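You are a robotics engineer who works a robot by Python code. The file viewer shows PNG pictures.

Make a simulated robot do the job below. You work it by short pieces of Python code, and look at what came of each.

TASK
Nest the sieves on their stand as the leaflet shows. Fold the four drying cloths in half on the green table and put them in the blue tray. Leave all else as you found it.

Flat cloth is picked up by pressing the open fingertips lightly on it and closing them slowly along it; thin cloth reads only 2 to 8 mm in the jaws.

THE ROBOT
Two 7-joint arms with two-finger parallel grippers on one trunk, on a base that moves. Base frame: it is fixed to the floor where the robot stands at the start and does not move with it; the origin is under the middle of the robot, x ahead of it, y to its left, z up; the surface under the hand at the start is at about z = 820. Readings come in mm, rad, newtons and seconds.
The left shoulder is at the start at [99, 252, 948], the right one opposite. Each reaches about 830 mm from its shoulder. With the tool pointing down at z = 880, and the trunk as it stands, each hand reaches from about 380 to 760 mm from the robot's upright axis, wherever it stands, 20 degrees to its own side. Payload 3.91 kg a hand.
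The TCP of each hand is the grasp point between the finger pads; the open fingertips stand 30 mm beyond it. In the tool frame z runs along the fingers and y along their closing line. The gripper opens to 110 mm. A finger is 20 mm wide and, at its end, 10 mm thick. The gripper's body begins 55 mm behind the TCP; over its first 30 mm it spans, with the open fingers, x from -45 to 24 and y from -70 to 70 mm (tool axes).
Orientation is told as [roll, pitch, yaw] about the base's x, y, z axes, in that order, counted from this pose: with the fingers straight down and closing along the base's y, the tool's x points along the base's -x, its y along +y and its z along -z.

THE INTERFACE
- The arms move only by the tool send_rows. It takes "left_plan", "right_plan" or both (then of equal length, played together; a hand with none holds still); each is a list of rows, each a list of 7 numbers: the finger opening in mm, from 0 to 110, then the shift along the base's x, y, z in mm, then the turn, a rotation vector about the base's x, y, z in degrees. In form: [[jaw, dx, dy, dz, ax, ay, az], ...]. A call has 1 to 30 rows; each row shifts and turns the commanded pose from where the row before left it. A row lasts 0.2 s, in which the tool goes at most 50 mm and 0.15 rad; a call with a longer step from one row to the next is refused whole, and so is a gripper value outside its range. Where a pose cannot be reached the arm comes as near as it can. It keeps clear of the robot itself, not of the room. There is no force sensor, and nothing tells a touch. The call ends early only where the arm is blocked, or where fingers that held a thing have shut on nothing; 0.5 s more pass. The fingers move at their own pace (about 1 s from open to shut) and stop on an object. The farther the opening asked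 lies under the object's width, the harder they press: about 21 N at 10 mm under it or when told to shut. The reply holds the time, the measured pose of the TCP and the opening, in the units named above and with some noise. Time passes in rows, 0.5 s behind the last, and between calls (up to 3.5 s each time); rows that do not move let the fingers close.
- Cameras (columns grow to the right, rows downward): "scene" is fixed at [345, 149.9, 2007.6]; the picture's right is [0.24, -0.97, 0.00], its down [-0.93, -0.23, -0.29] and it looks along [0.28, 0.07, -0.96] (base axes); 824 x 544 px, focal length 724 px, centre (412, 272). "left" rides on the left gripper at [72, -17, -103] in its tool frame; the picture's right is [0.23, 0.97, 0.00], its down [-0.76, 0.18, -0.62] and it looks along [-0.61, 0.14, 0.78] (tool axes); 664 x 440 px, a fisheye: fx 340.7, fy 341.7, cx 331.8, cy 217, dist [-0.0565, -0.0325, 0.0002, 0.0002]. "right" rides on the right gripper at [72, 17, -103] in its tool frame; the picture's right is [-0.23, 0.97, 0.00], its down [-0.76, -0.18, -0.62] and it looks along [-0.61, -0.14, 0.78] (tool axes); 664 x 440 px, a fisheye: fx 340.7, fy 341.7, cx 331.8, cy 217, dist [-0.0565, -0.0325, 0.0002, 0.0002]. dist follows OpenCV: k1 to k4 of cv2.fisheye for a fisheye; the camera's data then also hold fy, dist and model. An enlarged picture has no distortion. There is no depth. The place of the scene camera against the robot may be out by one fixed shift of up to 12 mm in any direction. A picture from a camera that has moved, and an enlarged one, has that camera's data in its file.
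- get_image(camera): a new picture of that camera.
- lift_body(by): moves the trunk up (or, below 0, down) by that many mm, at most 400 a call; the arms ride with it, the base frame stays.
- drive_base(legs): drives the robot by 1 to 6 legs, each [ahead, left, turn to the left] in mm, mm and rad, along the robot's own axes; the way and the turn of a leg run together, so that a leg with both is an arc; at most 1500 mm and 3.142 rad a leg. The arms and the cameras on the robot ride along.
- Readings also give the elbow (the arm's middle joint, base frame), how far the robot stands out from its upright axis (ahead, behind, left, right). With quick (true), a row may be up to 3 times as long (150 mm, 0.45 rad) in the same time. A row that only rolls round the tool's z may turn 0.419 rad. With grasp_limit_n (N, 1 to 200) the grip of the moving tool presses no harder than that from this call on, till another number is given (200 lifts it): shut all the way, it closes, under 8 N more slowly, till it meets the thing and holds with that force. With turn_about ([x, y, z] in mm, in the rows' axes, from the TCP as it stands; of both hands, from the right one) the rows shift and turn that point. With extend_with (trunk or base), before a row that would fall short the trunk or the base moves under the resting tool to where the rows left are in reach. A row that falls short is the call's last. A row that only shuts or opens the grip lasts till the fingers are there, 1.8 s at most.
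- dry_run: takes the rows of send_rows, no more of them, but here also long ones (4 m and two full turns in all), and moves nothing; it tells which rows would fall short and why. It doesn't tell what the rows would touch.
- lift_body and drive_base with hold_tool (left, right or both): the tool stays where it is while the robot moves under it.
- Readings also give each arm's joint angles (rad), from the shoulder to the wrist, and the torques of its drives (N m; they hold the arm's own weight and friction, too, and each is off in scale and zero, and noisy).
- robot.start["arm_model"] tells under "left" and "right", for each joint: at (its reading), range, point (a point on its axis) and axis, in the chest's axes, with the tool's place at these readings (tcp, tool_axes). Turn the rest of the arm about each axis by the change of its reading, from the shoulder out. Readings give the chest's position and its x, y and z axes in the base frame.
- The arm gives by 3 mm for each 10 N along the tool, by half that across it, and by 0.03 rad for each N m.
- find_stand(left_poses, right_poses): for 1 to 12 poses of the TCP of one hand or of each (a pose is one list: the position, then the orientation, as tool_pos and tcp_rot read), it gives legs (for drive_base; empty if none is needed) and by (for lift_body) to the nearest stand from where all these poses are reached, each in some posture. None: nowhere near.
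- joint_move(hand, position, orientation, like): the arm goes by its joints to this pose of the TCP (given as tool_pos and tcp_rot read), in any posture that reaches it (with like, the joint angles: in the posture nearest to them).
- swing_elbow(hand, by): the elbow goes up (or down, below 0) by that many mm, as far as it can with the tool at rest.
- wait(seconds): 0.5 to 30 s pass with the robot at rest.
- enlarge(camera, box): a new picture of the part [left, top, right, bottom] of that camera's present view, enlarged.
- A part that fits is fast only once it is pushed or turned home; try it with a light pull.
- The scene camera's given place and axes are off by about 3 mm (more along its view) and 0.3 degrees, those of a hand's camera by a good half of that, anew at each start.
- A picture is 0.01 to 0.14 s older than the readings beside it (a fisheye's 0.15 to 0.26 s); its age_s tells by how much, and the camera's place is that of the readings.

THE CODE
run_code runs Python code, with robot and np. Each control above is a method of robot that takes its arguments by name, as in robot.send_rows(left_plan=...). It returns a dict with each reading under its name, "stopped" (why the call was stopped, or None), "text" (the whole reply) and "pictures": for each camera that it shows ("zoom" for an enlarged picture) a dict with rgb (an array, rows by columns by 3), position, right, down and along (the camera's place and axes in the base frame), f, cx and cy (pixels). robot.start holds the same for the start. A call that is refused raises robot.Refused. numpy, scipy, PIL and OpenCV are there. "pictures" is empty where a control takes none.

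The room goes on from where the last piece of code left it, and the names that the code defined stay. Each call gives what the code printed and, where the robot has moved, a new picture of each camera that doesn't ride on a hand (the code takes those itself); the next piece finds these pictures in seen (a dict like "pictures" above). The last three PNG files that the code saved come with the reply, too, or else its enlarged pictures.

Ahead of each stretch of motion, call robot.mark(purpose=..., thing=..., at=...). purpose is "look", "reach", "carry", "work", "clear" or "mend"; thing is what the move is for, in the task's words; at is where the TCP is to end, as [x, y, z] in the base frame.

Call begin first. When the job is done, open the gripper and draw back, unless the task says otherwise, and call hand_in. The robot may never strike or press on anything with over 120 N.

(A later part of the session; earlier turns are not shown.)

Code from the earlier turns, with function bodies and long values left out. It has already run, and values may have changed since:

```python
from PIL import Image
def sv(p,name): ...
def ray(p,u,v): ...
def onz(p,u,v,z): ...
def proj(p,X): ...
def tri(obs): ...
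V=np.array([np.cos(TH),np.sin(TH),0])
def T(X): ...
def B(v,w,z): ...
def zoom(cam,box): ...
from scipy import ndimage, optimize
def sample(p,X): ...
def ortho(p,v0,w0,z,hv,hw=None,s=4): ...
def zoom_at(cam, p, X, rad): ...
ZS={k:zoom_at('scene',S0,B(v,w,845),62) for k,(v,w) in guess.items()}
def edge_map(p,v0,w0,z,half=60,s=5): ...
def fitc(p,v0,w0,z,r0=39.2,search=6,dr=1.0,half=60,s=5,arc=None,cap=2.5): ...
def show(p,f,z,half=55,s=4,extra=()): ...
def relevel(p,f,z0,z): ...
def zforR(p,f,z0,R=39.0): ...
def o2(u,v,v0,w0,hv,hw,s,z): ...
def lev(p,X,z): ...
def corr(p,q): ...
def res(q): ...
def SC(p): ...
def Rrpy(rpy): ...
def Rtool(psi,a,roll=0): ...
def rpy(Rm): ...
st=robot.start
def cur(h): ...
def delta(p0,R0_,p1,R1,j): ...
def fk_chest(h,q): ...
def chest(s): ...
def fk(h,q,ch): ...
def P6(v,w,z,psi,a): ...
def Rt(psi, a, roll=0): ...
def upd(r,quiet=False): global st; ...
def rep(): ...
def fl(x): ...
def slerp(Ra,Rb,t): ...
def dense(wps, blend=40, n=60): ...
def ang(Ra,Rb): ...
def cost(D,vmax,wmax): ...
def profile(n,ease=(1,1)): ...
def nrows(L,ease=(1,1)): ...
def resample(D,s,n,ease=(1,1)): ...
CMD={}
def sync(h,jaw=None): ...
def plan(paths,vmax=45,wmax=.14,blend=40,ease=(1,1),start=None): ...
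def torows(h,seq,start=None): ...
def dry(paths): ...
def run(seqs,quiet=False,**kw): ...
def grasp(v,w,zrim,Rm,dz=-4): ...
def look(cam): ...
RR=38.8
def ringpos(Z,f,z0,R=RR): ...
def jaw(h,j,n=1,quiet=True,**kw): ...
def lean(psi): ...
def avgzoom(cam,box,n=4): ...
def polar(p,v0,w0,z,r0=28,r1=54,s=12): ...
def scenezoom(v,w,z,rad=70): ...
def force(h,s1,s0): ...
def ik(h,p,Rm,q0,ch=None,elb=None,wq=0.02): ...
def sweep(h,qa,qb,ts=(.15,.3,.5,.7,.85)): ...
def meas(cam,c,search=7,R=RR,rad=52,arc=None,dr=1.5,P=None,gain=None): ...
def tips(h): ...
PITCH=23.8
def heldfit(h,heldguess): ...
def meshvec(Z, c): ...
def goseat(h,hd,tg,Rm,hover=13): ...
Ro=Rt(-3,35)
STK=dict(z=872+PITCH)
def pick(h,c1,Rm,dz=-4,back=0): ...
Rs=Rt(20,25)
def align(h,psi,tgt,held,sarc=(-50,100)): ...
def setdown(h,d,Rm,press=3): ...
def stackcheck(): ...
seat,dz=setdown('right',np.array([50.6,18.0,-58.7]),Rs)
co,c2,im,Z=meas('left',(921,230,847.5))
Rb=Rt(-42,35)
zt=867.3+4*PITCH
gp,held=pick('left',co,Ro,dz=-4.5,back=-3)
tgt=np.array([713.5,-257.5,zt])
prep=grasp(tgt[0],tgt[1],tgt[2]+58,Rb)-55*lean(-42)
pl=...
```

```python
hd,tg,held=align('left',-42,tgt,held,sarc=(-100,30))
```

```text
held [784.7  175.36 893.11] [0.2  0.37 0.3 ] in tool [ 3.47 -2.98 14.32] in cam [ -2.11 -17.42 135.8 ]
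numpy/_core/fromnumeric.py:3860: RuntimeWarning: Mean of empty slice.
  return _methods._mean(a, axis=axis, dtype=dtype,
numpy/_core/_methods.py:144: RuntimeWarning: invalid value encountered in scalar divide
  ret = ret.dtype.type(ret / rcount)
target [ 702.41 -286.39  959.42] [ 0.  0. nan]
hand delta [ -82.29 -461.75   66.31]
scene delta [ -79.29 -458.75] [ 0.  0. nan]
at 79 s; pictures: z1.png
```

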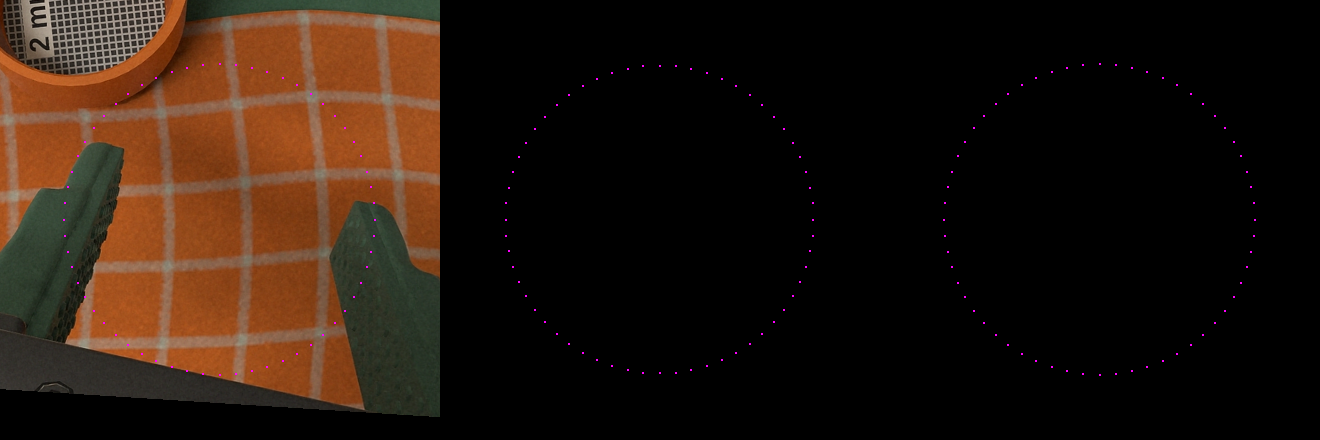

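```python
rep()
Zs=scenezoom(872,220,850,65); sv(Zs,'z1.png'); f=fitc(Zs,872,220,854.5,r0=RR,dr=.5,search=10); print(f)
Z=zoom('left',[120,0,420,200]); sv(Z,'z2.png'); f2=fitc(Z,f[0]+2,f[1]+4,848,r0=RR,dr=1.3,search=7); print(f2,ringpos(Z,f2,848))
```

```text
left tcp [773.23 174.77 902.8 ] jaw 61.8 elb [ 462.5   424.42 1014.1 ] q [ 1.95  1.03 -1.26  1.75 -2.06  1.27  0.75]
right tcp [ 499.68 -330.31 1009.2 ] jaw 97.9 elb [ 210.35 -581.56 1130.1 ] q [ 2.59  0.99 -1.66  2.05 -1.32  1.29  0.23]
t 79.2 base [74.8, 1.2, 0.001] chest [ 133.45  -33.13 1055.2 ] bow 33.3 out [660.0, 320.0, 600.0, 580.0] [-306.0, 208.0]
[872.17 218.99  38.47   0.83   0.89   0.19]
[869.73 219.55  38.51   0.89   1.     0.35] [870.43 219.77 846.62]
at 79 s; pictures: z1.png, z2.png
```

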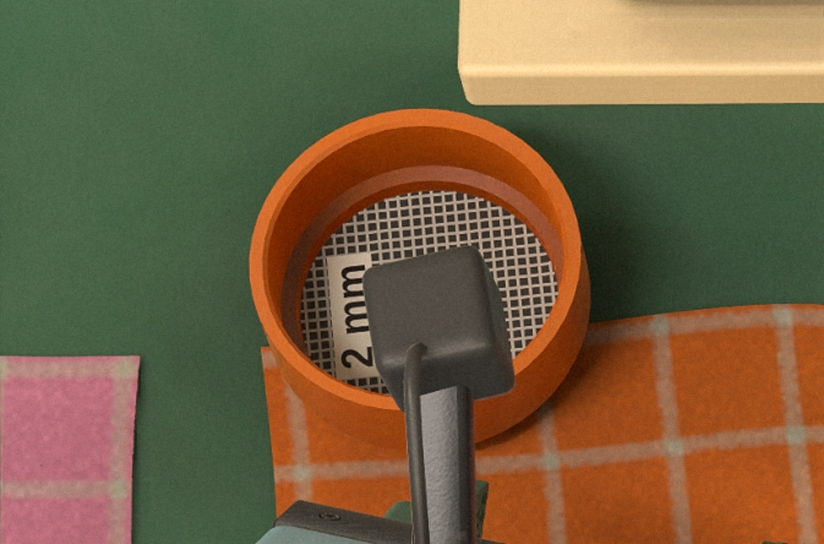

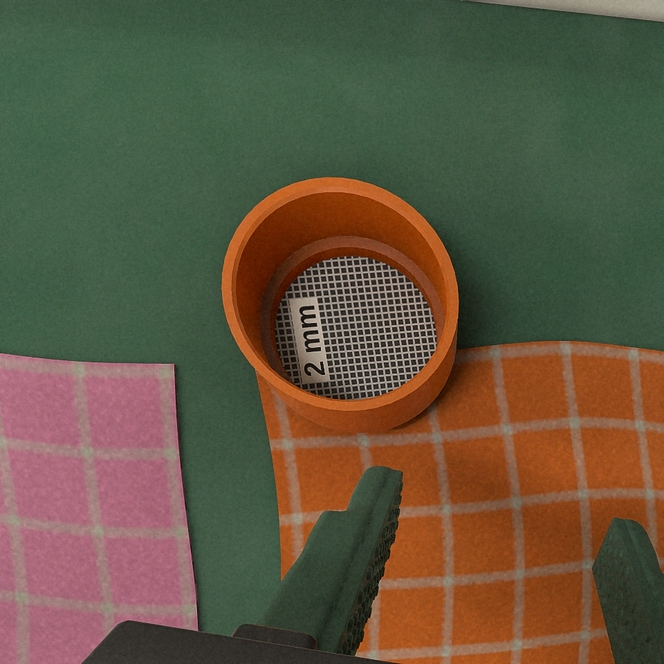

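```python
def basis(n):
    n=n/np.linalg.norm(n); a=V-(V@n)*n; a/=np.linalg.norm(a); return a,np.cross(n,a),n
def rimpts(p,C,n,R,win=1.3,arc=(0,360),thr=6):
    a,b,n=basis(n); an=np.radians(np.arange(arc[0],arc[1],2.)); rs=R+np.arange(-win-.5,win+.5,.04)
    X=C+rs[:,None,None]*(np.cos(an)[:,None]*a+np.sin(an)[:,None]*b)[None]
    im=0
    for da in np.radians([-.8,-.4,0,.4,.8]):
        Xd=C+rs[:,None,None]*(np.cos(an+da)[:,None]*a+np.sin(an+da)[:,None]*b)[None]; im=im+sample(p,Xd)/5
    g=np.linalg.norm(ndimage.gaussian_filter1d(im,4,axis=0,order=1),axis=-1)[12:-12]/.04
    k=g.argmax(0); ok=(k>1)&(k<len(g)-2)&(g.max(0)>thr)
    return X[k+12,np.arange(len(an))][ok]
def fit5(views,n0=np.array([0,0,1.]),R=RR):
    # views: list of (pic, centre guess (base frame), arc); shared normal
    Cs=[np.array(v[1],float) for v in views]; n=n0
    for it,win in enumerate((1.5,1.0,.6)):
        Ps=[rimpts(v[0],C,n,R,win,v[2]) for v,C in zip(views,Cs)]
        def rs(q):
            nn=B(q[0],q[1],1); nn/=np.linalg.norm(nn); out=[]
            for i,(v,Pp) in enumerate(zip(views,Ps)):
                o=v[0]['position']; C=q[2+3*i:5+3*i]; d=Pp-o; X=o+d*(((C-o)@nn)/(d@nn))[:,None]; out.append(np.linalg.norm(X-C,axis=1)-R)
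            return np.concatenate(out)
        tn=T(n); s=optimize.least_squares(rs,np.r_[tn[0]/tn[2],tn[1]/tn[2],np.concatenate(Cs)],loss='cauchy',f_scale=.1,x_scale=np.r_[.02,.02,np.ones(3*len(views))])
        n=B(s.x[0],s.x[1],1); n/=np.linalg.norm(n); Cs=[s.x[2+3*i:5+3*i] for i in range(len(views))]
    print('tilt deg (v,w)',np.degrees(np.arctan(s.x[:2])),[T(C) for C in Cs],'res',np.median(abs(s.fun)),len(s.fun))
    return n,Cs
fit5([(Z,B(870.4,219.8,846.6),(0,360))])
fit5([(Zs,B(872.2,219,854.5),(0,360))])
n_o,Cs=fit5([(Z,B(870.4,219.8,846.6),(0,360)),(Zs,B(872.2,219,854.5),(0,360))])
fit5([(SC(ZS['red']),B(712.7,-78.4,853.5),(0,360))])
```

```text
tilt deg (v,w) [2.84 0.25] [array([869.47, 219.36, 849.39])] res 0.02058519938110237 180
tilt deg (v,w) [1.93 0.4 ] [array([873.6 , 219.45, 851.53])] res 0.02125301183473738 170
tilt deg (v,w) [2.6  0.32] [array([869.54, 219.4 , 849.18]), array([872.51, 219.1 , 854.18])] res 0.055837149258941565 348
tilt deg (v,w) [-0.    0.23] [array([712.94, -78.48, 852.67])] res 0.020828258268885236 178
at 79 s; pictures: none, as the robot has not moved
```

```python
Ro=Rt(-5,32.3); co=np.array([870.5,221.5,849.])
gp=grasp(*co,Ro,dz=-5); pre=gp-22*lean(-5)+[0,0,32]
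robot.mark(purpose='mend',thing='orange sieve',at=fl(gp))
sync('left',62)
pl=plan({'left':[(pre-25*lean(30)+[0,0,3],Ro,98,20),(pre,Ro,98)]},vmax=25); pl['left']=[(a,b,98) for a,b,c in pl['left']]; pl['left'].append(pl['left'][-1]); print(T(pre),dry(pl)); run(pl)
```

```text
[840.07 224.16 889.52] every row is in reach
left tcp [840.48 224.67 889.5 ] jaw 97.8 elb [ 481.94  398.91 1011.1 ] q [ 1.95  0.94 -1.24  1.39 -2.03  1.24  0.6 ]
right tcp [ 499.8  -330.24 1009.4 ] jaw 97.9 elb [ 210.35 -581.56 1130.1 ] q [ 2.59  0.99 -1.66  2.05 -1.32  1.29  0.23]
t 80.9 base [74.8, 1.2, 0.001] chest [ 133.57  -33.06 1055.3 ] bow 33.3 out [720.0, 320.0, 580.0, 580.0] [-306.0, 208.0]
left err [ 0.42  0.51 -0.02] rot [-0.16  0.08 -0.31]
at 81 s; pictures: scene
```

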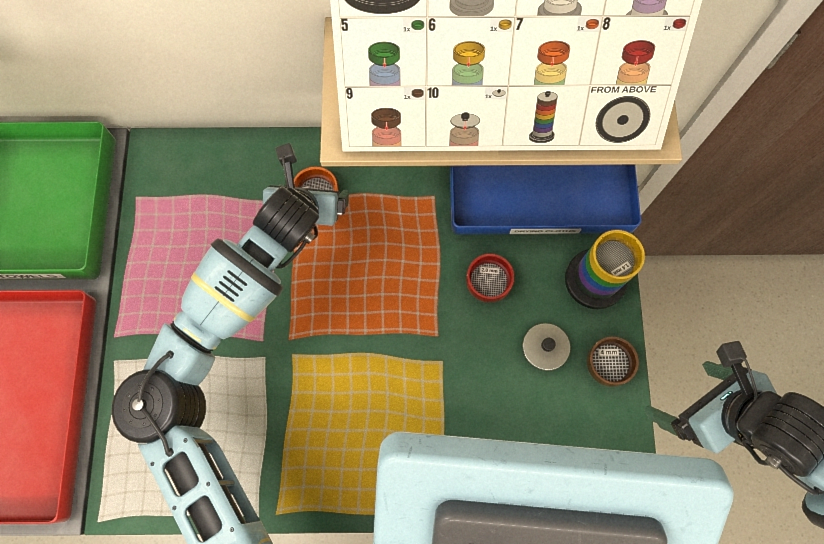

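```python
Z=zoom('left',[200,0,470,280]); n_o,Cs=fit5([(Z,B(*fitc(Z,*co,r0=RR,dr=1,search=5)[:2],849),(0,360))],n0=n_o); co=T(Cs[0])
assert np.linalg.norm(co-[870.5,221.5,849])<6
gp=grasp(*co,Ro,dz=-5)
run(plan({'left':[(gp-6*lean(-5)+[0,0,11],Ro,96,10),(gp,Ro,96)]},vmax=20),quiet=True); jaw('left',55,n=2,quiet=False)
p,Rm=cur('left'); Zg=zoom('left',[200,0,470,280]); sv(Zg,'z1.png')
n1,Cs=fit5([(Zg,B(*co),(-130,130))],n0=n_o); held=Rm.T@(Cs[0]-p); print('in tool',held,Rm.T@n1)
Ro2=Rt(-5,35)
pl=plan({'left':[(gp+B(-12,0,28),Ro2,55)]},vmax=14); run(pl)
p,Rm=cur('left'); Z=zoom('left',[200,0,470,280]); sv(Z,'z2.png')
n1,Cs=fit5([(Z,p+Rm@held,(-130,130))]); print('in tool',Rm.T@(Cs[0]-p),Rm.T@n1)
```

```text
tilt deg (v,w) [2.58 0.45] [array([873.43, 223.49, 848.41])] res 0.020269907520983566 179
left tcp [865.44 223.95 857.2 ] jaw 75.9 elb [493.85 379.58 998.  ] q [ 1.92  0.87 -1.25  1.24 -2.04  1.16  0.55]
right tcp [ 499.83 -330.14 1009.3 ] jaw 97.9 elb [ 210.35 -581.56 1130.1 ] q [ 2.59  0.99 -1.66  2.05 -1.32  1.29  0.23]
t 82.8 base [74.8, 1.2, 0.001] chest [ 133.57  -33.06 1055.3 ] bow 33.3 out [740.0, 320.0, 560.0, 580.0] [-306.0, 208.0]
left err [ 0.53 -0.28  0.27] rot [-0.24 -0.05  0.03]
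tilt deg (v,w) [2.27 0.43] [array([874.02, 222.46, 847.92])] res 0.02029056292246878 123
in tool [ 2.37  0.71 12.48] [ 0.57 -0.01 -0.82]
left tcp [853.17 223.9  884.7 ] jaw 75.9 elb [ 484.13  395.27 1006.  ] q [ 1.93  0.92 -1.23  1.37 -2.08  1.19  0.61]
right tcp [ 499.83 -330.14 1009.3 ] jaw 97.9 elb [ 210.35 -581.56 1130.1 ] q [ 2.59  0.99 -1.66  2.05 -1.32  1.29  0.23]
t 84.2 base [74.8, 1.2, 0.001] chest [ 133.59  -32.96 1055.3 ] bow 33.3 out [730.0, 320.0, 570.0, 580.0] [-306.0, 208.0]
left err [ 0.26 -0.33 -0.23] rot [ 0.2  -0.09  0.15]
tilt deg (v,w) [-0.38  0.23] [array([862.03, 222.64, 876.28])] res 0.02054496382308102 126
in tool [ 2.46  0.53 12.02] [ 0.57 -0.01 -0.82]
at 84 s; pictures: scene, z1.png, z2.png
```

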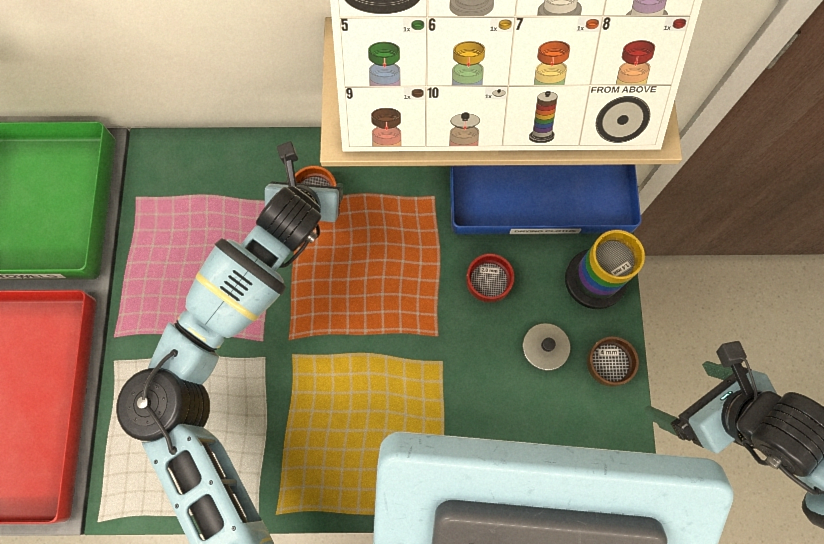

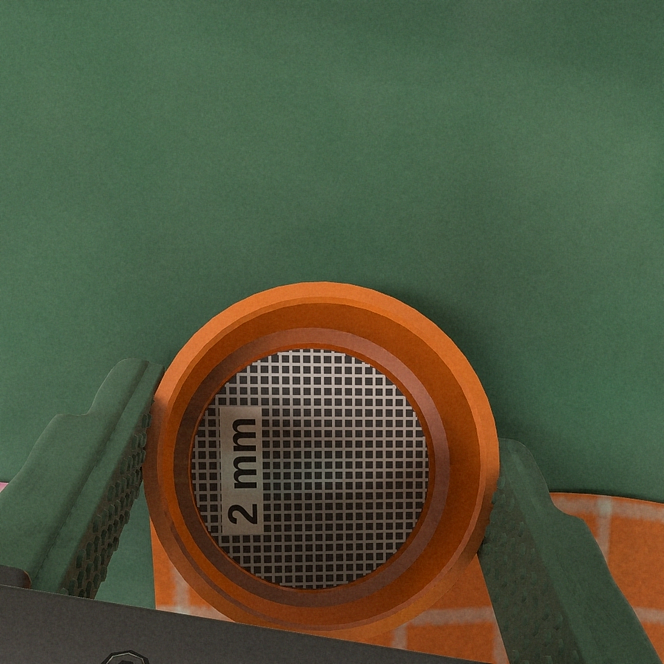

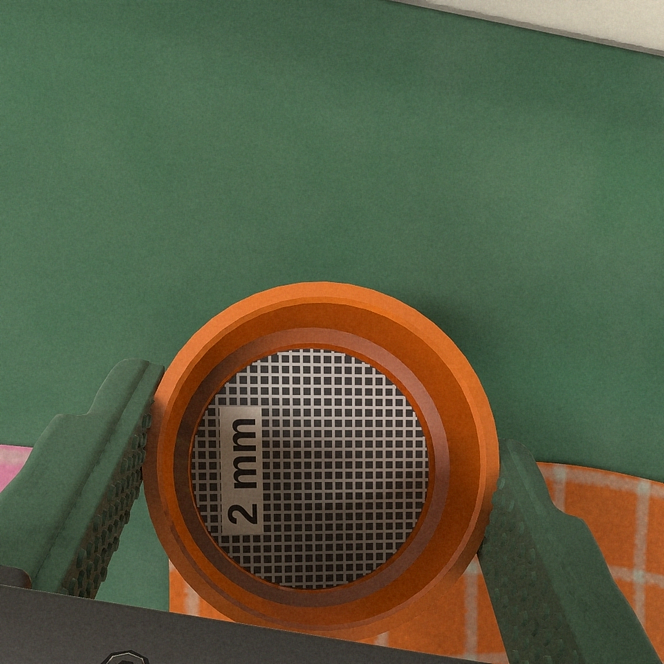

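```python
def setdown(h,d,Rm,press=3):
    p,_=cur(h); e=p-CMD[h][0]; j=CMD[h][2]
    seat=CMD[h][0]+B(d[0],d[1],d[2]+PITCH)+e*np.array([.6,.6,1])
    a=plan({h:[(seat+[0,0,27],Rm,j,14),(seat+[0,0,10],Rm,j)]},vmax=24,ease=(1,1))[h]
    b=plan({h:[(seat-[0,0,press],Rm,j)]},vmax=5,ease=(0,1),start={h:a[-1]})[h]
    s0=st; run({h:a+b},quiet=True)
    dz=st[h+'_tool_pos'][2]-seat[2]; print('above seat',round(dz,2),'err',T(cur(h)[0]-CMD[h][0]),'force',force(h,st,s0))
    return seat,dz
robot.mark(purpose='carry',thing='orange sieve',at=fl(grasp(tgt[0],tgt[1],tgt[2]+PITCH,Rb)))
pl=plan({'left':[(B(795,200,893),Rt(-9,35),55,30),(B(695,90,947),Rt(-22,35),55,60),(prep-85*lean(-70),Rt(-39,35),55,50),(prep,Rb,55)]},vmax=36)
pl['left'].append(pl['left'][-1]); print(dry(pl)); run(pl)
hd,tg,held=align('left',-42,tgt,held,sarc=(-100,30))
```

```text
every row is in reach
left tcp [ 665.81 -215.15 1029.6 ] jaw 75.9 elb [ 536.73  145.32 1083.1 ] q [ 2.23  0.14 -1.25  1.39 -1.96  1.45  0.73]
right tcp [ 499.97 -330.38 1009.2 ] jaw 97.9 elb [ 210.52 -581.71 1131.  ] q [ 2.58  0.99 -1.66  2.05 -1.33  1.28  0.23]
t 88.2 base [74.8, 1.2, 0.001] chest [ 133.55  -33.15 1057.2 ] bow 33.2 out [670.0, 310.0, 340.0, 580.0] [-306.0, 208.0]
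left err [ 0.01 -0.59 -0.01] rot [-0.03  0.14  0.04]
held [ 672.25 -221.33 1020.84] [0.8  0.86 0.08] in tool [ 2.3   0.29 12.29] in cam [  1.1  -15.05 135.15]
target [ 714.23 -263.27  962.52] [0.98 0.98 0.05]
hand delta [ 41.99 -41.94 -58.31]
scene delta [ 44.52 -40.98] [0.54 0.68 0.15]
at 88 s; pictures: scene, z1.png
```

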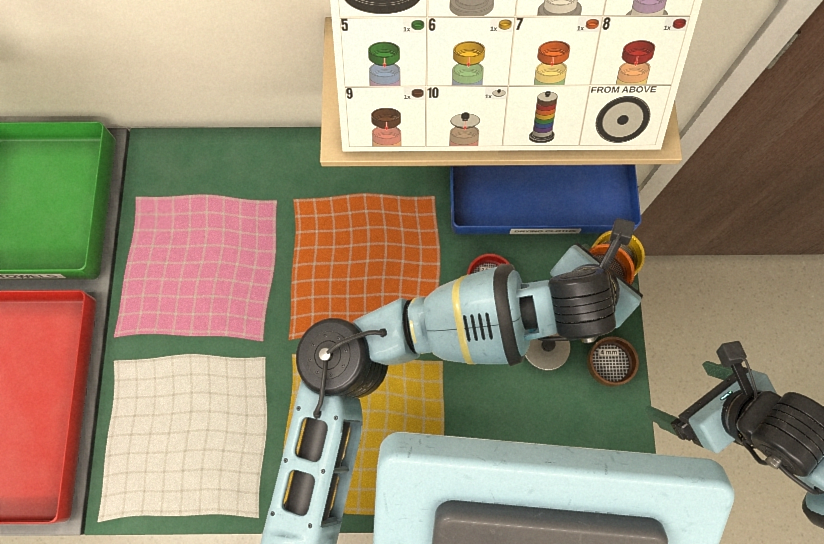

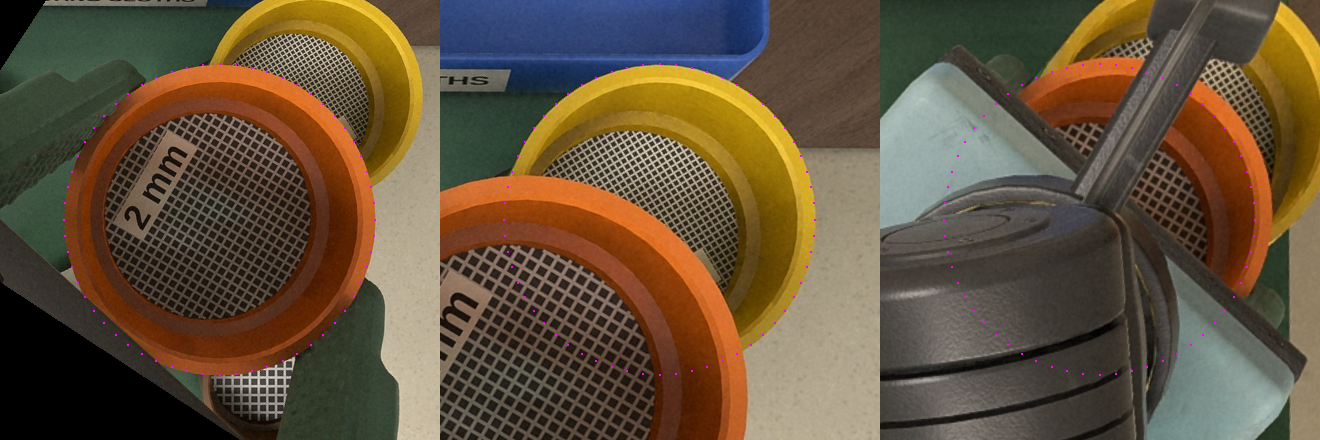

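```python
def scened(d,sarc):
    Zs=scenezoom(690,-245,STK['z']+40,80); a=STK['c']; zs=STK['z']-d[2]
    fs=fitc(Zs,a[0]-d[0],a[1]-d[1],zs,r0=RR,dr=0,search=7,arc=sarc); print('scene delta',a[:2]-fs[:2],fs[3:]); Image.fromarray(show(Zs,fs,zs,s=6)).save('z1.png')
    return np.r_[a[:2]-fs[:2],d[2]]
ds=scened(tg-hd,(-100,30))
hd,tg,held=align('left',-42,tgt,held,sarc=(-100,30)); ds=scened(tg-hd,(-100,30))
```

```text
scene delta [ 42.73 -36.7 ] [0.71 0.82 0.08]
held [ 672.24 -221.34 1020.83] [0.8  0.86 0.09] in tool [ 2.3   0.29 12.3 ] in cam [  1.1  -15.05 135.15]
target [ 714.24 -263.28  962.51] [0.98 0.98 0.05]
hand delta [ 41.99 -41.94 -58.32]
scene delta [ 44.46 -40.99] [0.54 0.68 0.14]
scene delta [ 42.7  -36.73] [0.7  0.83 0.1 ]
at 88 s; pictures: z1.png
```

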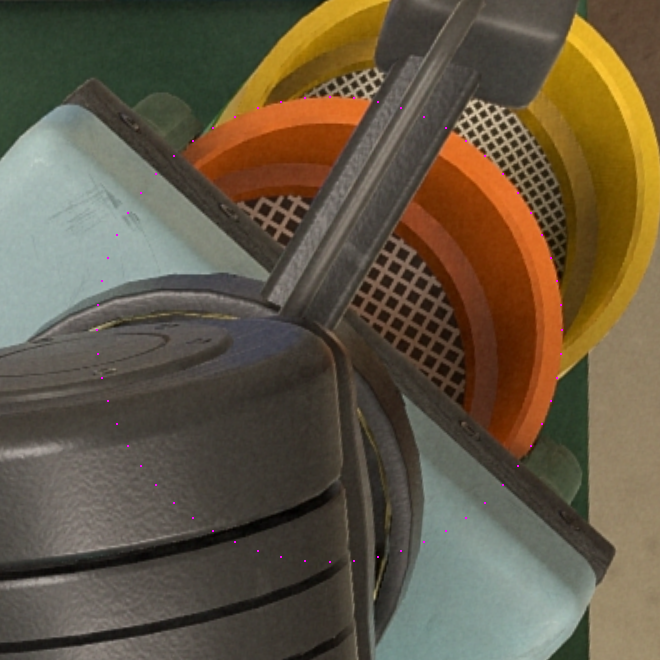

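```python
p,_=cur('left'); e=p-CMD['left'][0]
seat=CMD['left'][0]+B(42.3,-36.2,ds[2]+PITCH)+e*np.array([.6,.6,1])
run(plan({'left':[(seat+[0,0,28],Rb,55,14),(seat+[0,0,12],Rb,55)]},vmax=22))
```

```text
left tcp [ 708.56 -251.79 1007.1 ] jaw 75.9 elb [ 524.39  100.06 1077.9 ] q [ 2.22 -0.   -1.28  1.07 -1.98  1.34  0.57]
right tcp [ 499.83 -330.14 1009.3 ] jaw 97.9 elb [ 210.52 -581.71 1131.  ] q [ 2.58  0.99 -1.66  2.05 -1.33  1.28  0.23]
t 89.8 base [74.8, 1.2, 0.001] chest [ 133.5   -32.93 1057.2 ] bow 33.2 out [720.0, 310.0, 310.0, 580.0] [-306.0, 208.0]
left err [ 0.45 -0.68  0.02] rot [-0.13  0.06  0.12]
at 90 s; pictures: scene
```

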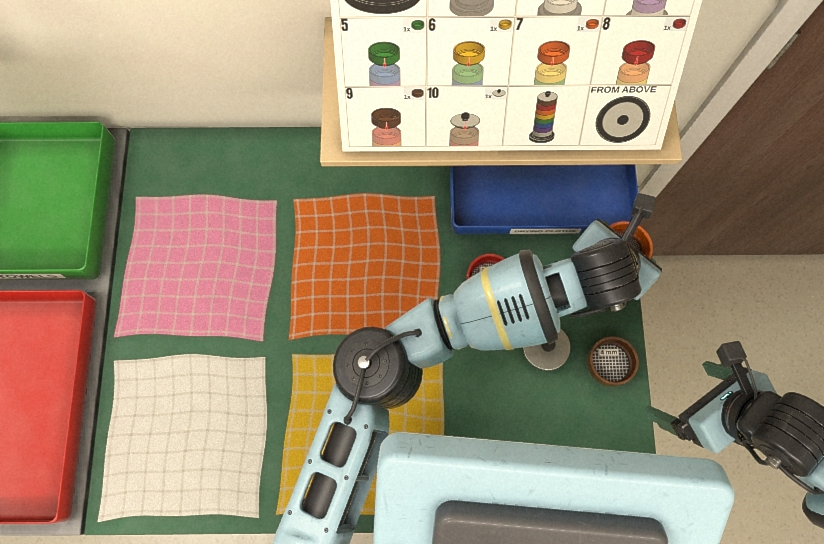

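```python
dzh=st['left_tool_pos'][2]-seat[2]
d=scened(np.array([0,0,-(PITCH+dzh)]),(-100,30))
ZRs=zoom('right',[200,0,664,200]); sv(ZRs,'z2.png')
z=970
Image.fromarray(np.clip(ortho(ZRs,715,-260,z,70,s=5)*1.3,0,255).astype(np.uint8)).save('z3.png')
print(z,fitc(ZRs,719,-260,z,r0=RR,dr=0,search=6,arc=(120,250)),fitc(ZRs,719,-260,z+dzh,r0=RR,dr=0,search=6,arc=(130,230)))
```

```text
scene delta [-0.35  0.51] [0.84 0.85 0.04]
970 [ 718.81 -259.69   38.8     0.94    0.98    0.05] [ 718.75 -260.18   38.8     0.8     0.84    0.16]
at 90 s; pictures: z1.png, z2.png, z3.png
```

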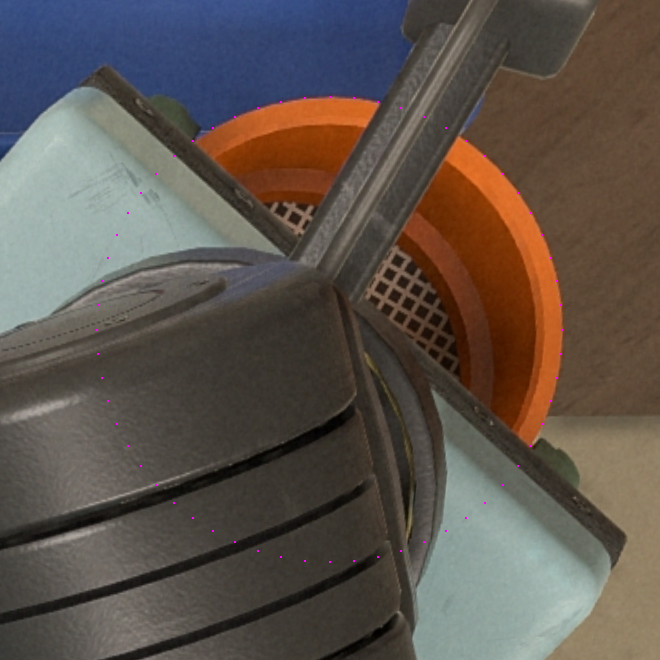

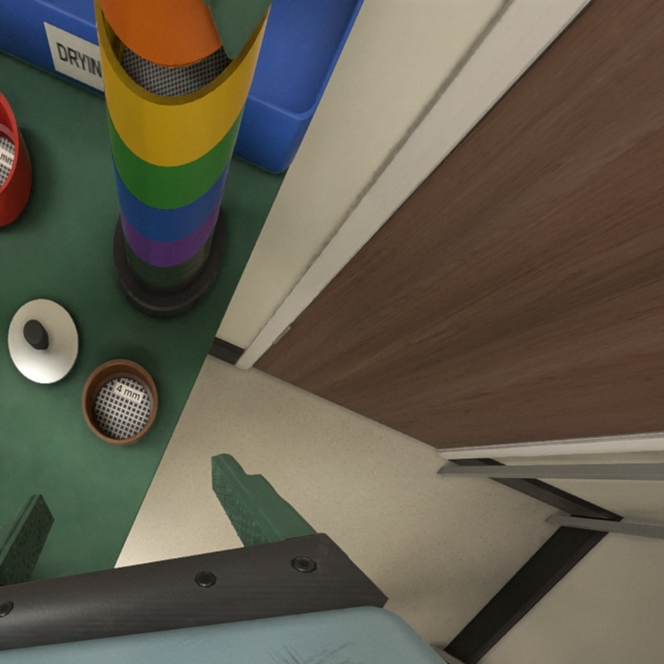

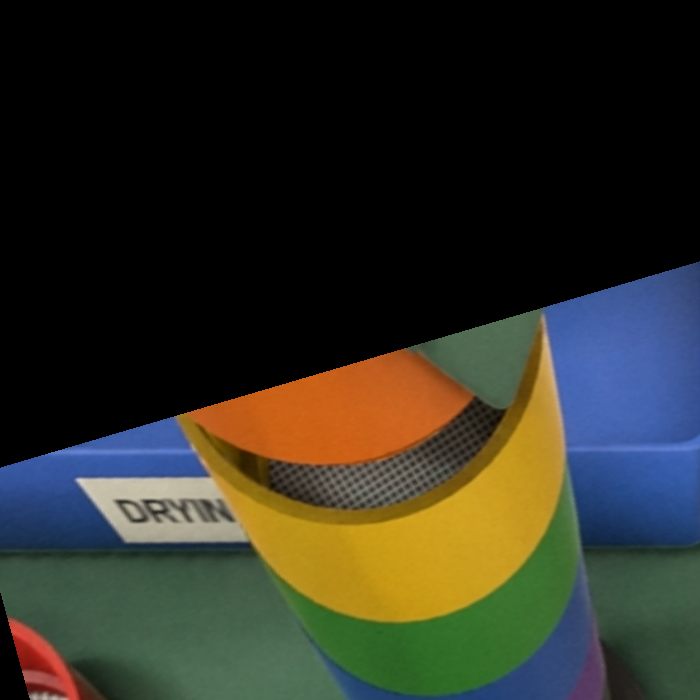

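```python
s0=st
run(plan({'left':[(seat+B(-.1,.2,-3),Rb,55)]},vmax=5),quiet=True)
dz=st['left_tool_pos'][2]-seat[2]; print('above seat',dz,force('left',st,s0))
assert dz<1.2
STK['z']+=PITCH
robot.mark(purpose='clear',thing='orange sieve',at=fl(B(600,300,1000)))
jaw('left',98)
Rp=Rt(25,25); cg=np.array([719.5,-78,855.]); gp=grasp(*cg,Rp); pre=gp+[0,0,45]-10*lean(25)
pL=CMD['left'][0]
pl=plan({'left':[(pL-30*lean(-42)+[0,0,40],Rb,98,20),(B(620,-80,1030),Rt(-35,33),98,80),(B(600,270,1000),Rt(-15,25),98)]}); print(dry(pl))
plr=plan({'right':[(B(580,-130,950),Rt(30,25),98,70),(pre,Rp,98)]})
k=8; n=max(len(pl['left']),k+len(plr['right']))+1
seq={'left':pl['left']+[pl['left'][-1]]*(n-len(pl['left'])),'right':[CMD['right']]*k+plr['right']}; seq['right']+=[seq['right'][-1]]*(n-len(seq['right']))
for a,b in zip(seq['left'],seq['right']): print(T(a[0]).round(),T(b[0]).round(),round(np.linalg.norm(a[0]-b[0])))
print(dry(seq))
robot.mark(purpose='reach',thing='red sieve',at=fl(gp))
run(seq)
```

```text
above seat -0.07783110290802142 [ 2.04 -1.59  3.67]
every row is in reach
[ 700. -244. 1006.] [ 500. -330. 1010.] 218
[ 686. -228. 1028.] [ 500. -330. 1010.] 213
[ 668. -189. 1032.] [ 500. -330. 1010.] 220
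[ 650. -150. 1031.] [ 500. -330. 1010.] 236
[ 636. -110. 1030.] [ 500. -330. 1010.] 259
[ 625.  -68. 1028.] [ 500. -330. 1010.] 290
[ 618.  -26. 1025.] [ 500. -330. 1010.] 326
[ 614.   16. 1022.] [ 500. -330. 1010.] 365
[ 612.   59. 1018.] [ 506. -314. 1005.] 388
[ 610.  102. 1014.] [ 518. -285.  997.] 398
[ 607.  144. 1011.] [ 534. -246.  985.] 398
[ 605.  187. 1007.] [ 549. -207.  973.] 399
[ 602.  230. 1003.] [ 567. -169.  961.] 402
[ 601.  257. 1001.] [ 593. -136.  948.] 397
[ 600.  270. 1000.] [ 628. -114.  935.] 390
[ 600.  270. 1000.] [667. -99. 922.] 383
[ 600.  270. 1000.] [692. -89. 914.] 381
[ 600.  270. 1000.] [704. -85. 911.] 381
[ 600.  270. 1000.] [704. -85. 911.] 381
every row is in reach
left tcp [ 600.65  269.6  1000.3 ] jaw 97.9 elb [ 345.36  513.06 1054.1 ] q [ 2.06  1.48 -1.02  2.19 -1.59  1.61  0.68]
right tcp [704.26 -85.18 910.  ] jaw 97.9 elb [ 414.2  -336.46 1099.  ] q [ 2.33  0.01 -1.74  1.16 -1.54  1.11  0.5 ]
t 95.9 base [74.8, 1.2, 0.001] chest [ 133.64  -33.18 1054.8 ] bow 33.3 out [680.0, 320.0, 650.0, 310.0] [-306.0, 208.0]
left err [ 0.65 -0.4   0.3 ] rot [ 0.    0.19 -0.14]
right err [-0.05 -0.09 -0.5 ] rot [-0.19  0.24 -0.19]
at 96 s; pictures: scene
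```

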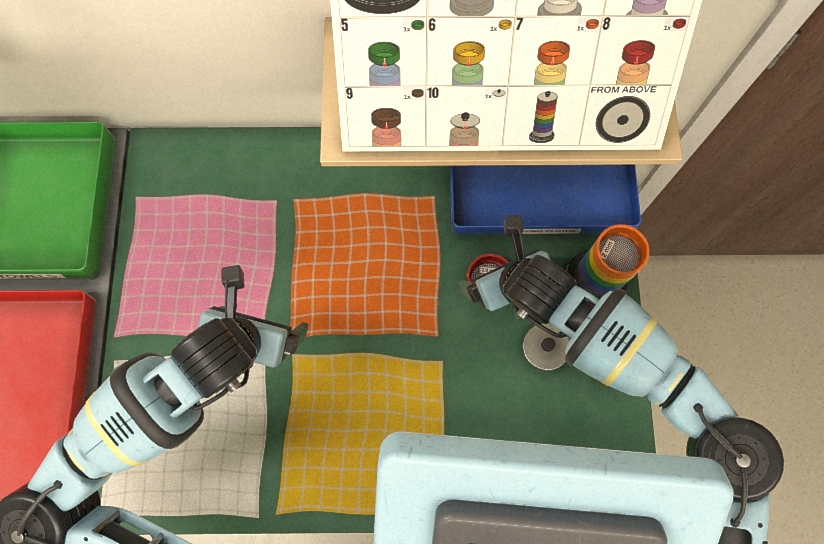

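```python
stackcheck()
c1,c2,im,Z=meas('right',cg); Image.fromarray(im).save('z1.png')
assert np.linalg.norm(c1-cg)<6
def pick(h,c1,Rm,dz=-4.5,back=None):
    gp=grasp(*c1,Rm,dz=dz)
    w=[(gp,Rm,96)]
    if back is not None: w=[(gp-3*lean(back)+[0,0,14],Rm,96,10)]+w
    run(plan({h:w},vmax=22),quiet=True); jaw(h,55,n=2)
    print('jaw',st[h+'_gripper_width'],'err',T(cur(h)[0]-gp))
    assert 73<st[h+'_gripper_width']<80
    return gp,Rm.T@(B(*c1)-gp)
gp,held=pick('right',c1,Rp,back=25)
tgt=np.array([719,-259.7,946.1+2*PITCH])
robot.mark(purpose='carry',thing='red sieve',at=fl(grasp(tgt[0],tgt[1],tgt[2]+PITCH,Rs)))
prep=grasp(tgt[0],tgt[1],tgt[2]+58,Rs)-55*lean(20)
pl=plan({'right':[(gp+B(-8,0,50),Rp,55,25),(B(640,-115,1020),Rt(23,25),55,60),(B(630,-205,prep[2]),Rs,55,40),(prep,Rs,55)]},vmax=36); pl['right'].append(pl['right'][-1]); print(dry(pl)); run(pl)
hd,tg,held=align('right',20,tgt,held); ds=scened(tg-hd,(-50,100))
```

```text
stack top (scene) 990.9999999999998 [ 713.51 -258.74   38.84    0.95    0.99    0.06]
fit [720.23 -78.35  39.13   0.99   1.     0.04] -> [720.33 -78.46 856.49] | inner [720.26 -77.56 853.3 ] [0.78 0.84 0.11]
jaw 76.4 err [-0.15 -0.1  -1.09]
every row is in reach
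left tcp [ 600.68  269.7  1000.3 ] jaw 97.9 elb [ 345.27  513.08 1055.  ] q [ 2.05  1.48 -1.02  2.19 -1.59  1.61  0.68]
right tcp [ 661.17 -281.78 1061.  ] jaw 76.4 elb [ 335.95 -474.5  1163.1 ] q [ 2.55  0.48 -1.62  1.37 -1.38  1.36  0.33]
t 100.8 base [74.8, 1.2, 0.001] chest [ 133.38  -33.01 1055.7 ] bow 33.3 out [680.0, 320.0, 650.0, 450.0] [-306.0, 208.0]
right err [ 0.21 -0.96 -1.2 ] rot [-0.02  0.49  0.  ]
held [ 667.88 -279.16 1050.21] [0.71 0.79 0.08] in tool [ 2.06 -0.12 12.81] in cam [ -1.2  -15.06 135.62]
target [ 720.73 -261.83  994.78] [0.99 1.   0.05]
hand delta [ 52.85  17.32 -55.43]
scene delta [51.7  20.01] [0.63 0.85 0.1 ]
scene delta [51.69 20.06] [0.67 0.84 0.06]
at 101 s; pictures: scene, z2.png, z1.png
```

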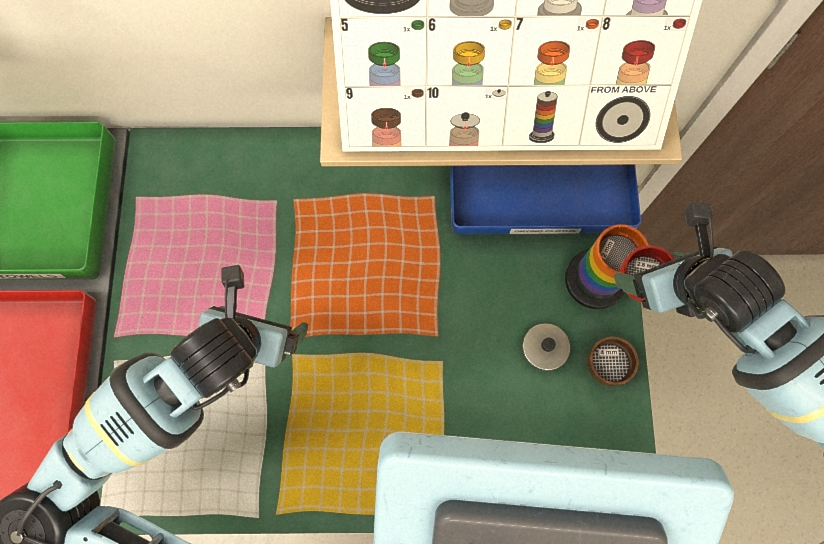

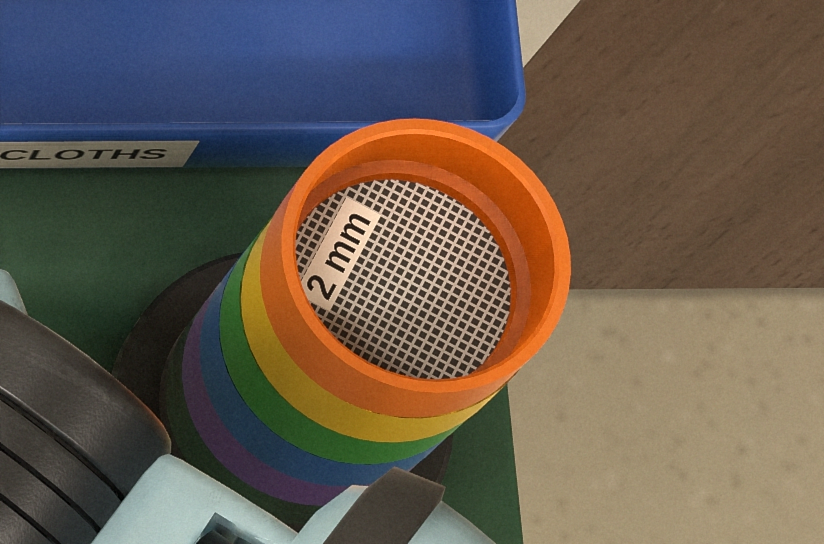

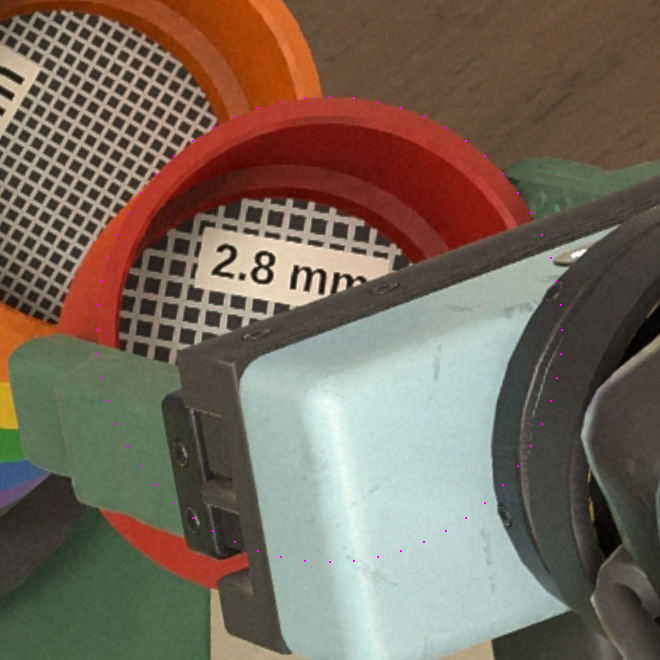

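```python
seat,dz=setdown('right',np.array([51.8,19.8,-55.5]),Rs)
assert dz<1.5
STK['z']+=PITCH
robot.mark(purpose='clear',thing='red sieve',at=fl(seat-45*lean(20)+[0,0,40]))
jaw('right',98)
Rp=Rt(20,25); cg=np.array([576,-271.5,854.5]); gp=grasp(*cg,Rp); pre=gp+[0,0,50]
robot.mark(purpose='reach',thing='brown sieve',at=fl(gp))
pl=plan({'right':[(seat-25*lean(20)+[0,0,38],Rs,98,20),(B(590,-280,1045),Rs,98,40),(pre,Rp,98)]},vmax=40); print(dry(pl)); run(pl)
```

```text
above seat -0.5 err [-0.32 -0.25  2.5 ] force [0.57 0.79 3.86]
every row is in reach
left tcp [ 600.7   269.79 1000.3 ] jaw 97.9 elb [ 345.27  513.08 1055.  ] q [ 2.05  1.48 -1.02  2.19 -1.59  1.61  0.68]
right tcp [ 569.06 -273.93  913.9 ] jaw 98.4 elb [ 295.69 -536.85 1107.9 ] q [ 2.41  0.72 -1.76  1.96 -1.67  1.14  0.69]
t 106.0 base [74.8, 1.2, 0.001] chest [ 133.4   -32.91 1055.8 ] bow 33.3 out [590.0, 320.0, 650.0, 520.0] [-306.0, 208.0]
right err [-0.59 -0.11 -1.1 ] rot [-0.19  0.1  -0.05]
at 106 s; pictures: scene
```

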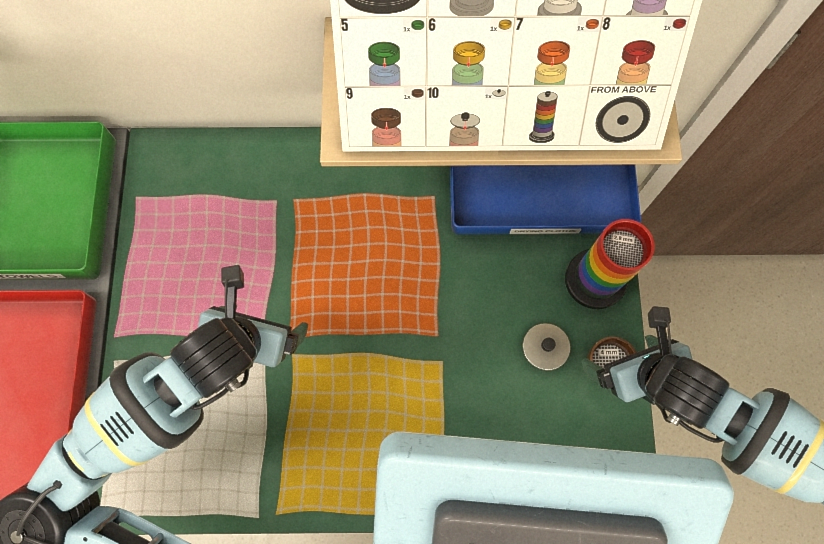

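```python
stackcheck()
c1,c2,im,Z=meas('right',cg); Image.fromarray(im).save('z1.png')
assert np.linalg.norm(c1-cg)<8
c1[2]=np.clip(c1[2],853.5,855.5)
gp,held=pick('right',c1,Rp)
tgt=np.array([719,-259.3,946.1+3*PITCH])
robot.mark(purpose='carry',thing='brown sieve',at=fl(grasp(tgt[0],tgt[1],tgt[2]+PITCH,Rs)))
prep=grasp(tgt[0],tgt[1],tgt[2]+58,Rs)-55*lean(20)
pl=plan({'right':[(gp+B(0,0,60),Rp,55,25),(B(590,-280,prep[2]),Rs,55,55),(prep,Rs,55)]},vmax=36); print(dry(pl)); run(pl)
hd,tg,held=align('right',20,tgt,held); ds=scened(tg-hd,(-50,100))
```

```text
stack top (scene) 1014.7999999999997 [ 713.08 -258.49   38.86    0.91    0.99    0.05]
fit [ 577.36 -272.56   38.9     0.97    1.      0.05] -> [ 577.41 -272.58  854.99] | inner [ 577.41 -272.57  854.88] [0.82 0.76 0.04]
jaw 77.0 err [-0.27  0.03 -1.29]
every row is in reach
left tcp [ 600.65  269.6  1000.3 ] jaw 97.9 elb [ 345.46  513.03 1053.8 ] q [ 2.06  1.48 -1.02  2.19 -1.59  1.61  0.68]
right tcp [ 661.22 -280.76 1084.9 ] jaw 77.0 elb [ 334.7  -467.08 1174.  ] q [ 2.59  0.46 -1.61  1.32 -1.35  1.4   0.3 ]
t 110.7 base [74.8, 1.2, 0.001] chest [ 133.69  -32.98 1054.9 ] bow 33.3 out [680.0, 320.0, 650.0, 440.0] [-306.0, 208.0]
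right err [ 0.25 -0.34 -1.1 ] rot [-0.02  0.22  0.04]
held [ 668.59 -278.1  1075.79] [0.7  0.79 0.05] in tool [ 3.29  0.04 11.56] in cam [ -1.47 -15.3  133.86]
target [ 719.9  -259.85 1019.22] [0.98 1.   0.04]
hand delta [ 51.31  18.26 -56.57]
scene delta [54.04 21.21] [0.55 0.61 0.14]
scene delta [55.37 18.62] [0.56 0.71 0.18]
at 111 s; pictures: scene, z2.png, z1.png
```

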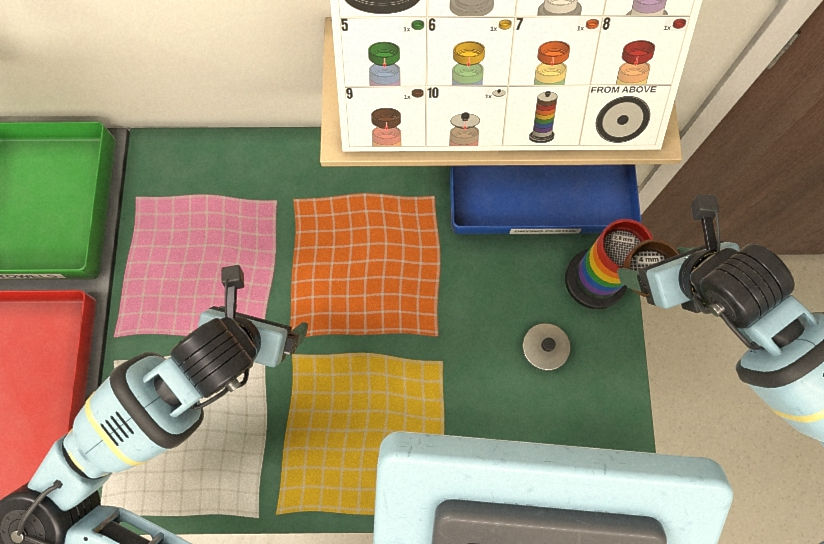

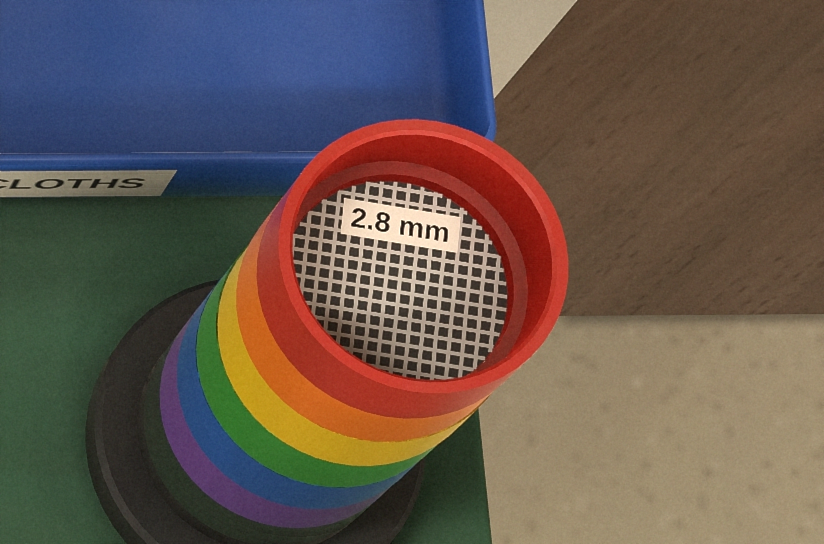

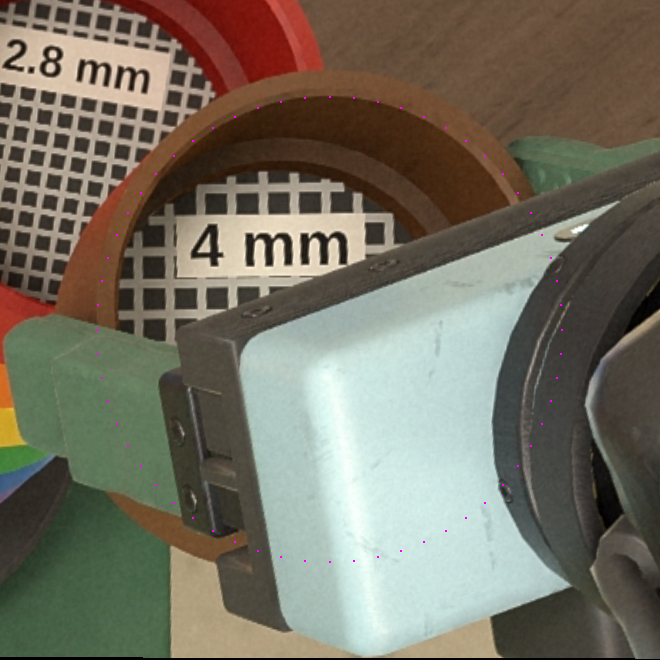

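```python
Zs=scenezoom(690,-245,STK['z']+40,80); a=STK['c']; zs=STK['z']+56.6
fi=fitc(Zs,a[0]-51,a[1]-18.5,zs-1.2,r0=34.5,dr=0,search=1.6,arc=(-50,100)); fo=fitc(Zs,a[0]-51,a[1]-18.5,zs,r0=RR,dr=0,search=1.2,arc=(-50,100))
print(a-fi[:2],fi[3:],a-fo[:2],fo[3:])
d=np.r_[(a-fi[:2]+a-fo[:2]+(tg-hd)[:2])/3,-56.6]; print(d)
assert np.linalg.norm(d[:2]-(a-fi[:2]))<1
seat,dz=setdown('right',d,Rs)
assert dz<1.5
STK['z']+=PITCH
robot.mark(purpose='clear',thing='brown sieve',at=fl(seat-45*lean(20)+[0,0,40]))
jaw('right',98)
Rp=Rt(20,25); cg=np.array([604.5,-168.,858.]); gp=grasp(*cg,Rp); pre=gp+[0,0,48]
robot.mark(purpose='reach',thing='lid of the sieves',at=fl(gp))
pl=plan({'right':[(seat-25*lean(20)+[0,0,38],Rs,98,20),(B(595,-250,1060),Rs,80,40),(pre+[0,0,40],Rp,60,30),(pre,Rp,56)]},vmax=40); print(dry(pl)); run(pl)
```

```text
[50.47 18.57] [0.87 0.9  0.07] [50.79 18.49] [0.45 0.77 0.09]
[ 50.86  18.44 -56.6 ]
above seat -1.1 err [ 0.11 -0.36  1.9 ] force [6.46 1.59 4.44]
every row is in reach
left tcp [ 600.68  269.7  1000.5 ] jaw 97.9 elb [ 346.24  512.84 1052.9 ] q [ 2.06  1.48 -1.02  2.19 -1.59  1.61  0.68]
right tcp [ 598.16 -170.08  914.7 ] jaw 56.9 elb [ 360.65 -457.12 1128.1 ] q [ 2.44  0.41 -1.79  1.8  -1.66  1.11  0.86]
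t 115.7 base [74.8, 1.2, 0.001] chest [ 133.86  -33.13 1054.2 ] bow 33.4 out [590.0, 320.0, 650.0, 420.0] [-306.0, 208.0]
right err [ 0.01  0.24 -1.8 ] rot [0.11 0.3  0.  ]
at 116 s; pictures: scene, 280_zoom.png
```

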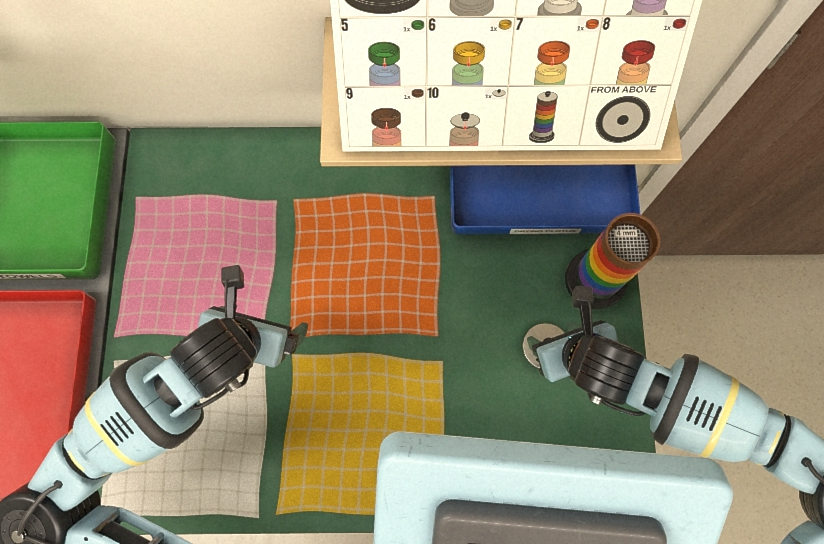

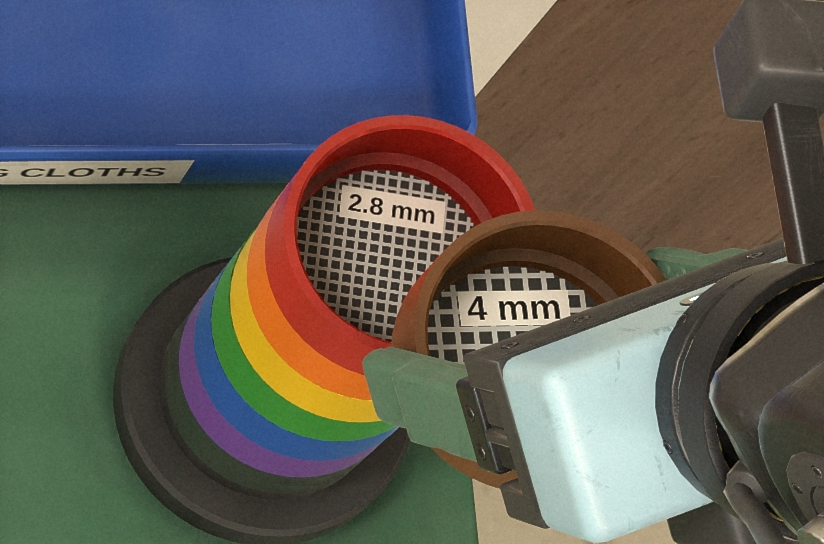

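```python
z=STK['z']; Zs=scenezoom(715,-260,z-15,75); f=fitc(Zs,713.3,-258.7,z,r0=RR,dr=0,search=1.6); fi=fitc(Zs,713.3,-258.7,z-1.2,r0=34.5,dr=0,search=1.6,arc=(-130,40)); print(z,f,fi); STK['c']=f[:2]; sv(Zs,'z2.png')
P=look('right'); Z=zoom_at('right',P,B(604,-168,840),52); sv(Z,'z1.png')
f=fitc(Z,604,-168,832,r0=RR,dr=1.3,search=6); cl=ringpos(Z,f,832); print(f,cl)
for z in (850,853,856): print(z,fitc(Z,cl[0],cl[1],z,r0=10.5,dr=1,search=3))
```

```text
1038.5999999999997 [ 713.44 -259.13   38.8     0.85    0.98    0.05] [ 713.72 -259.46   34.5     0.98    1.      0.05]
[ 605.81 -168.39   38.57    0.85    0.88    0.05] [ 605.68 -168.33  830.74]
850 [ 605.41 -167.97   11.01    1.      1.      0.04]
853 [ 605.74 -168.16   10.84    1.      1.      0.04]
856 [ 606.05 -168.33   10.66    1.      1.      0.05]
at 116 s; pictures: z2.png, z1.png
```

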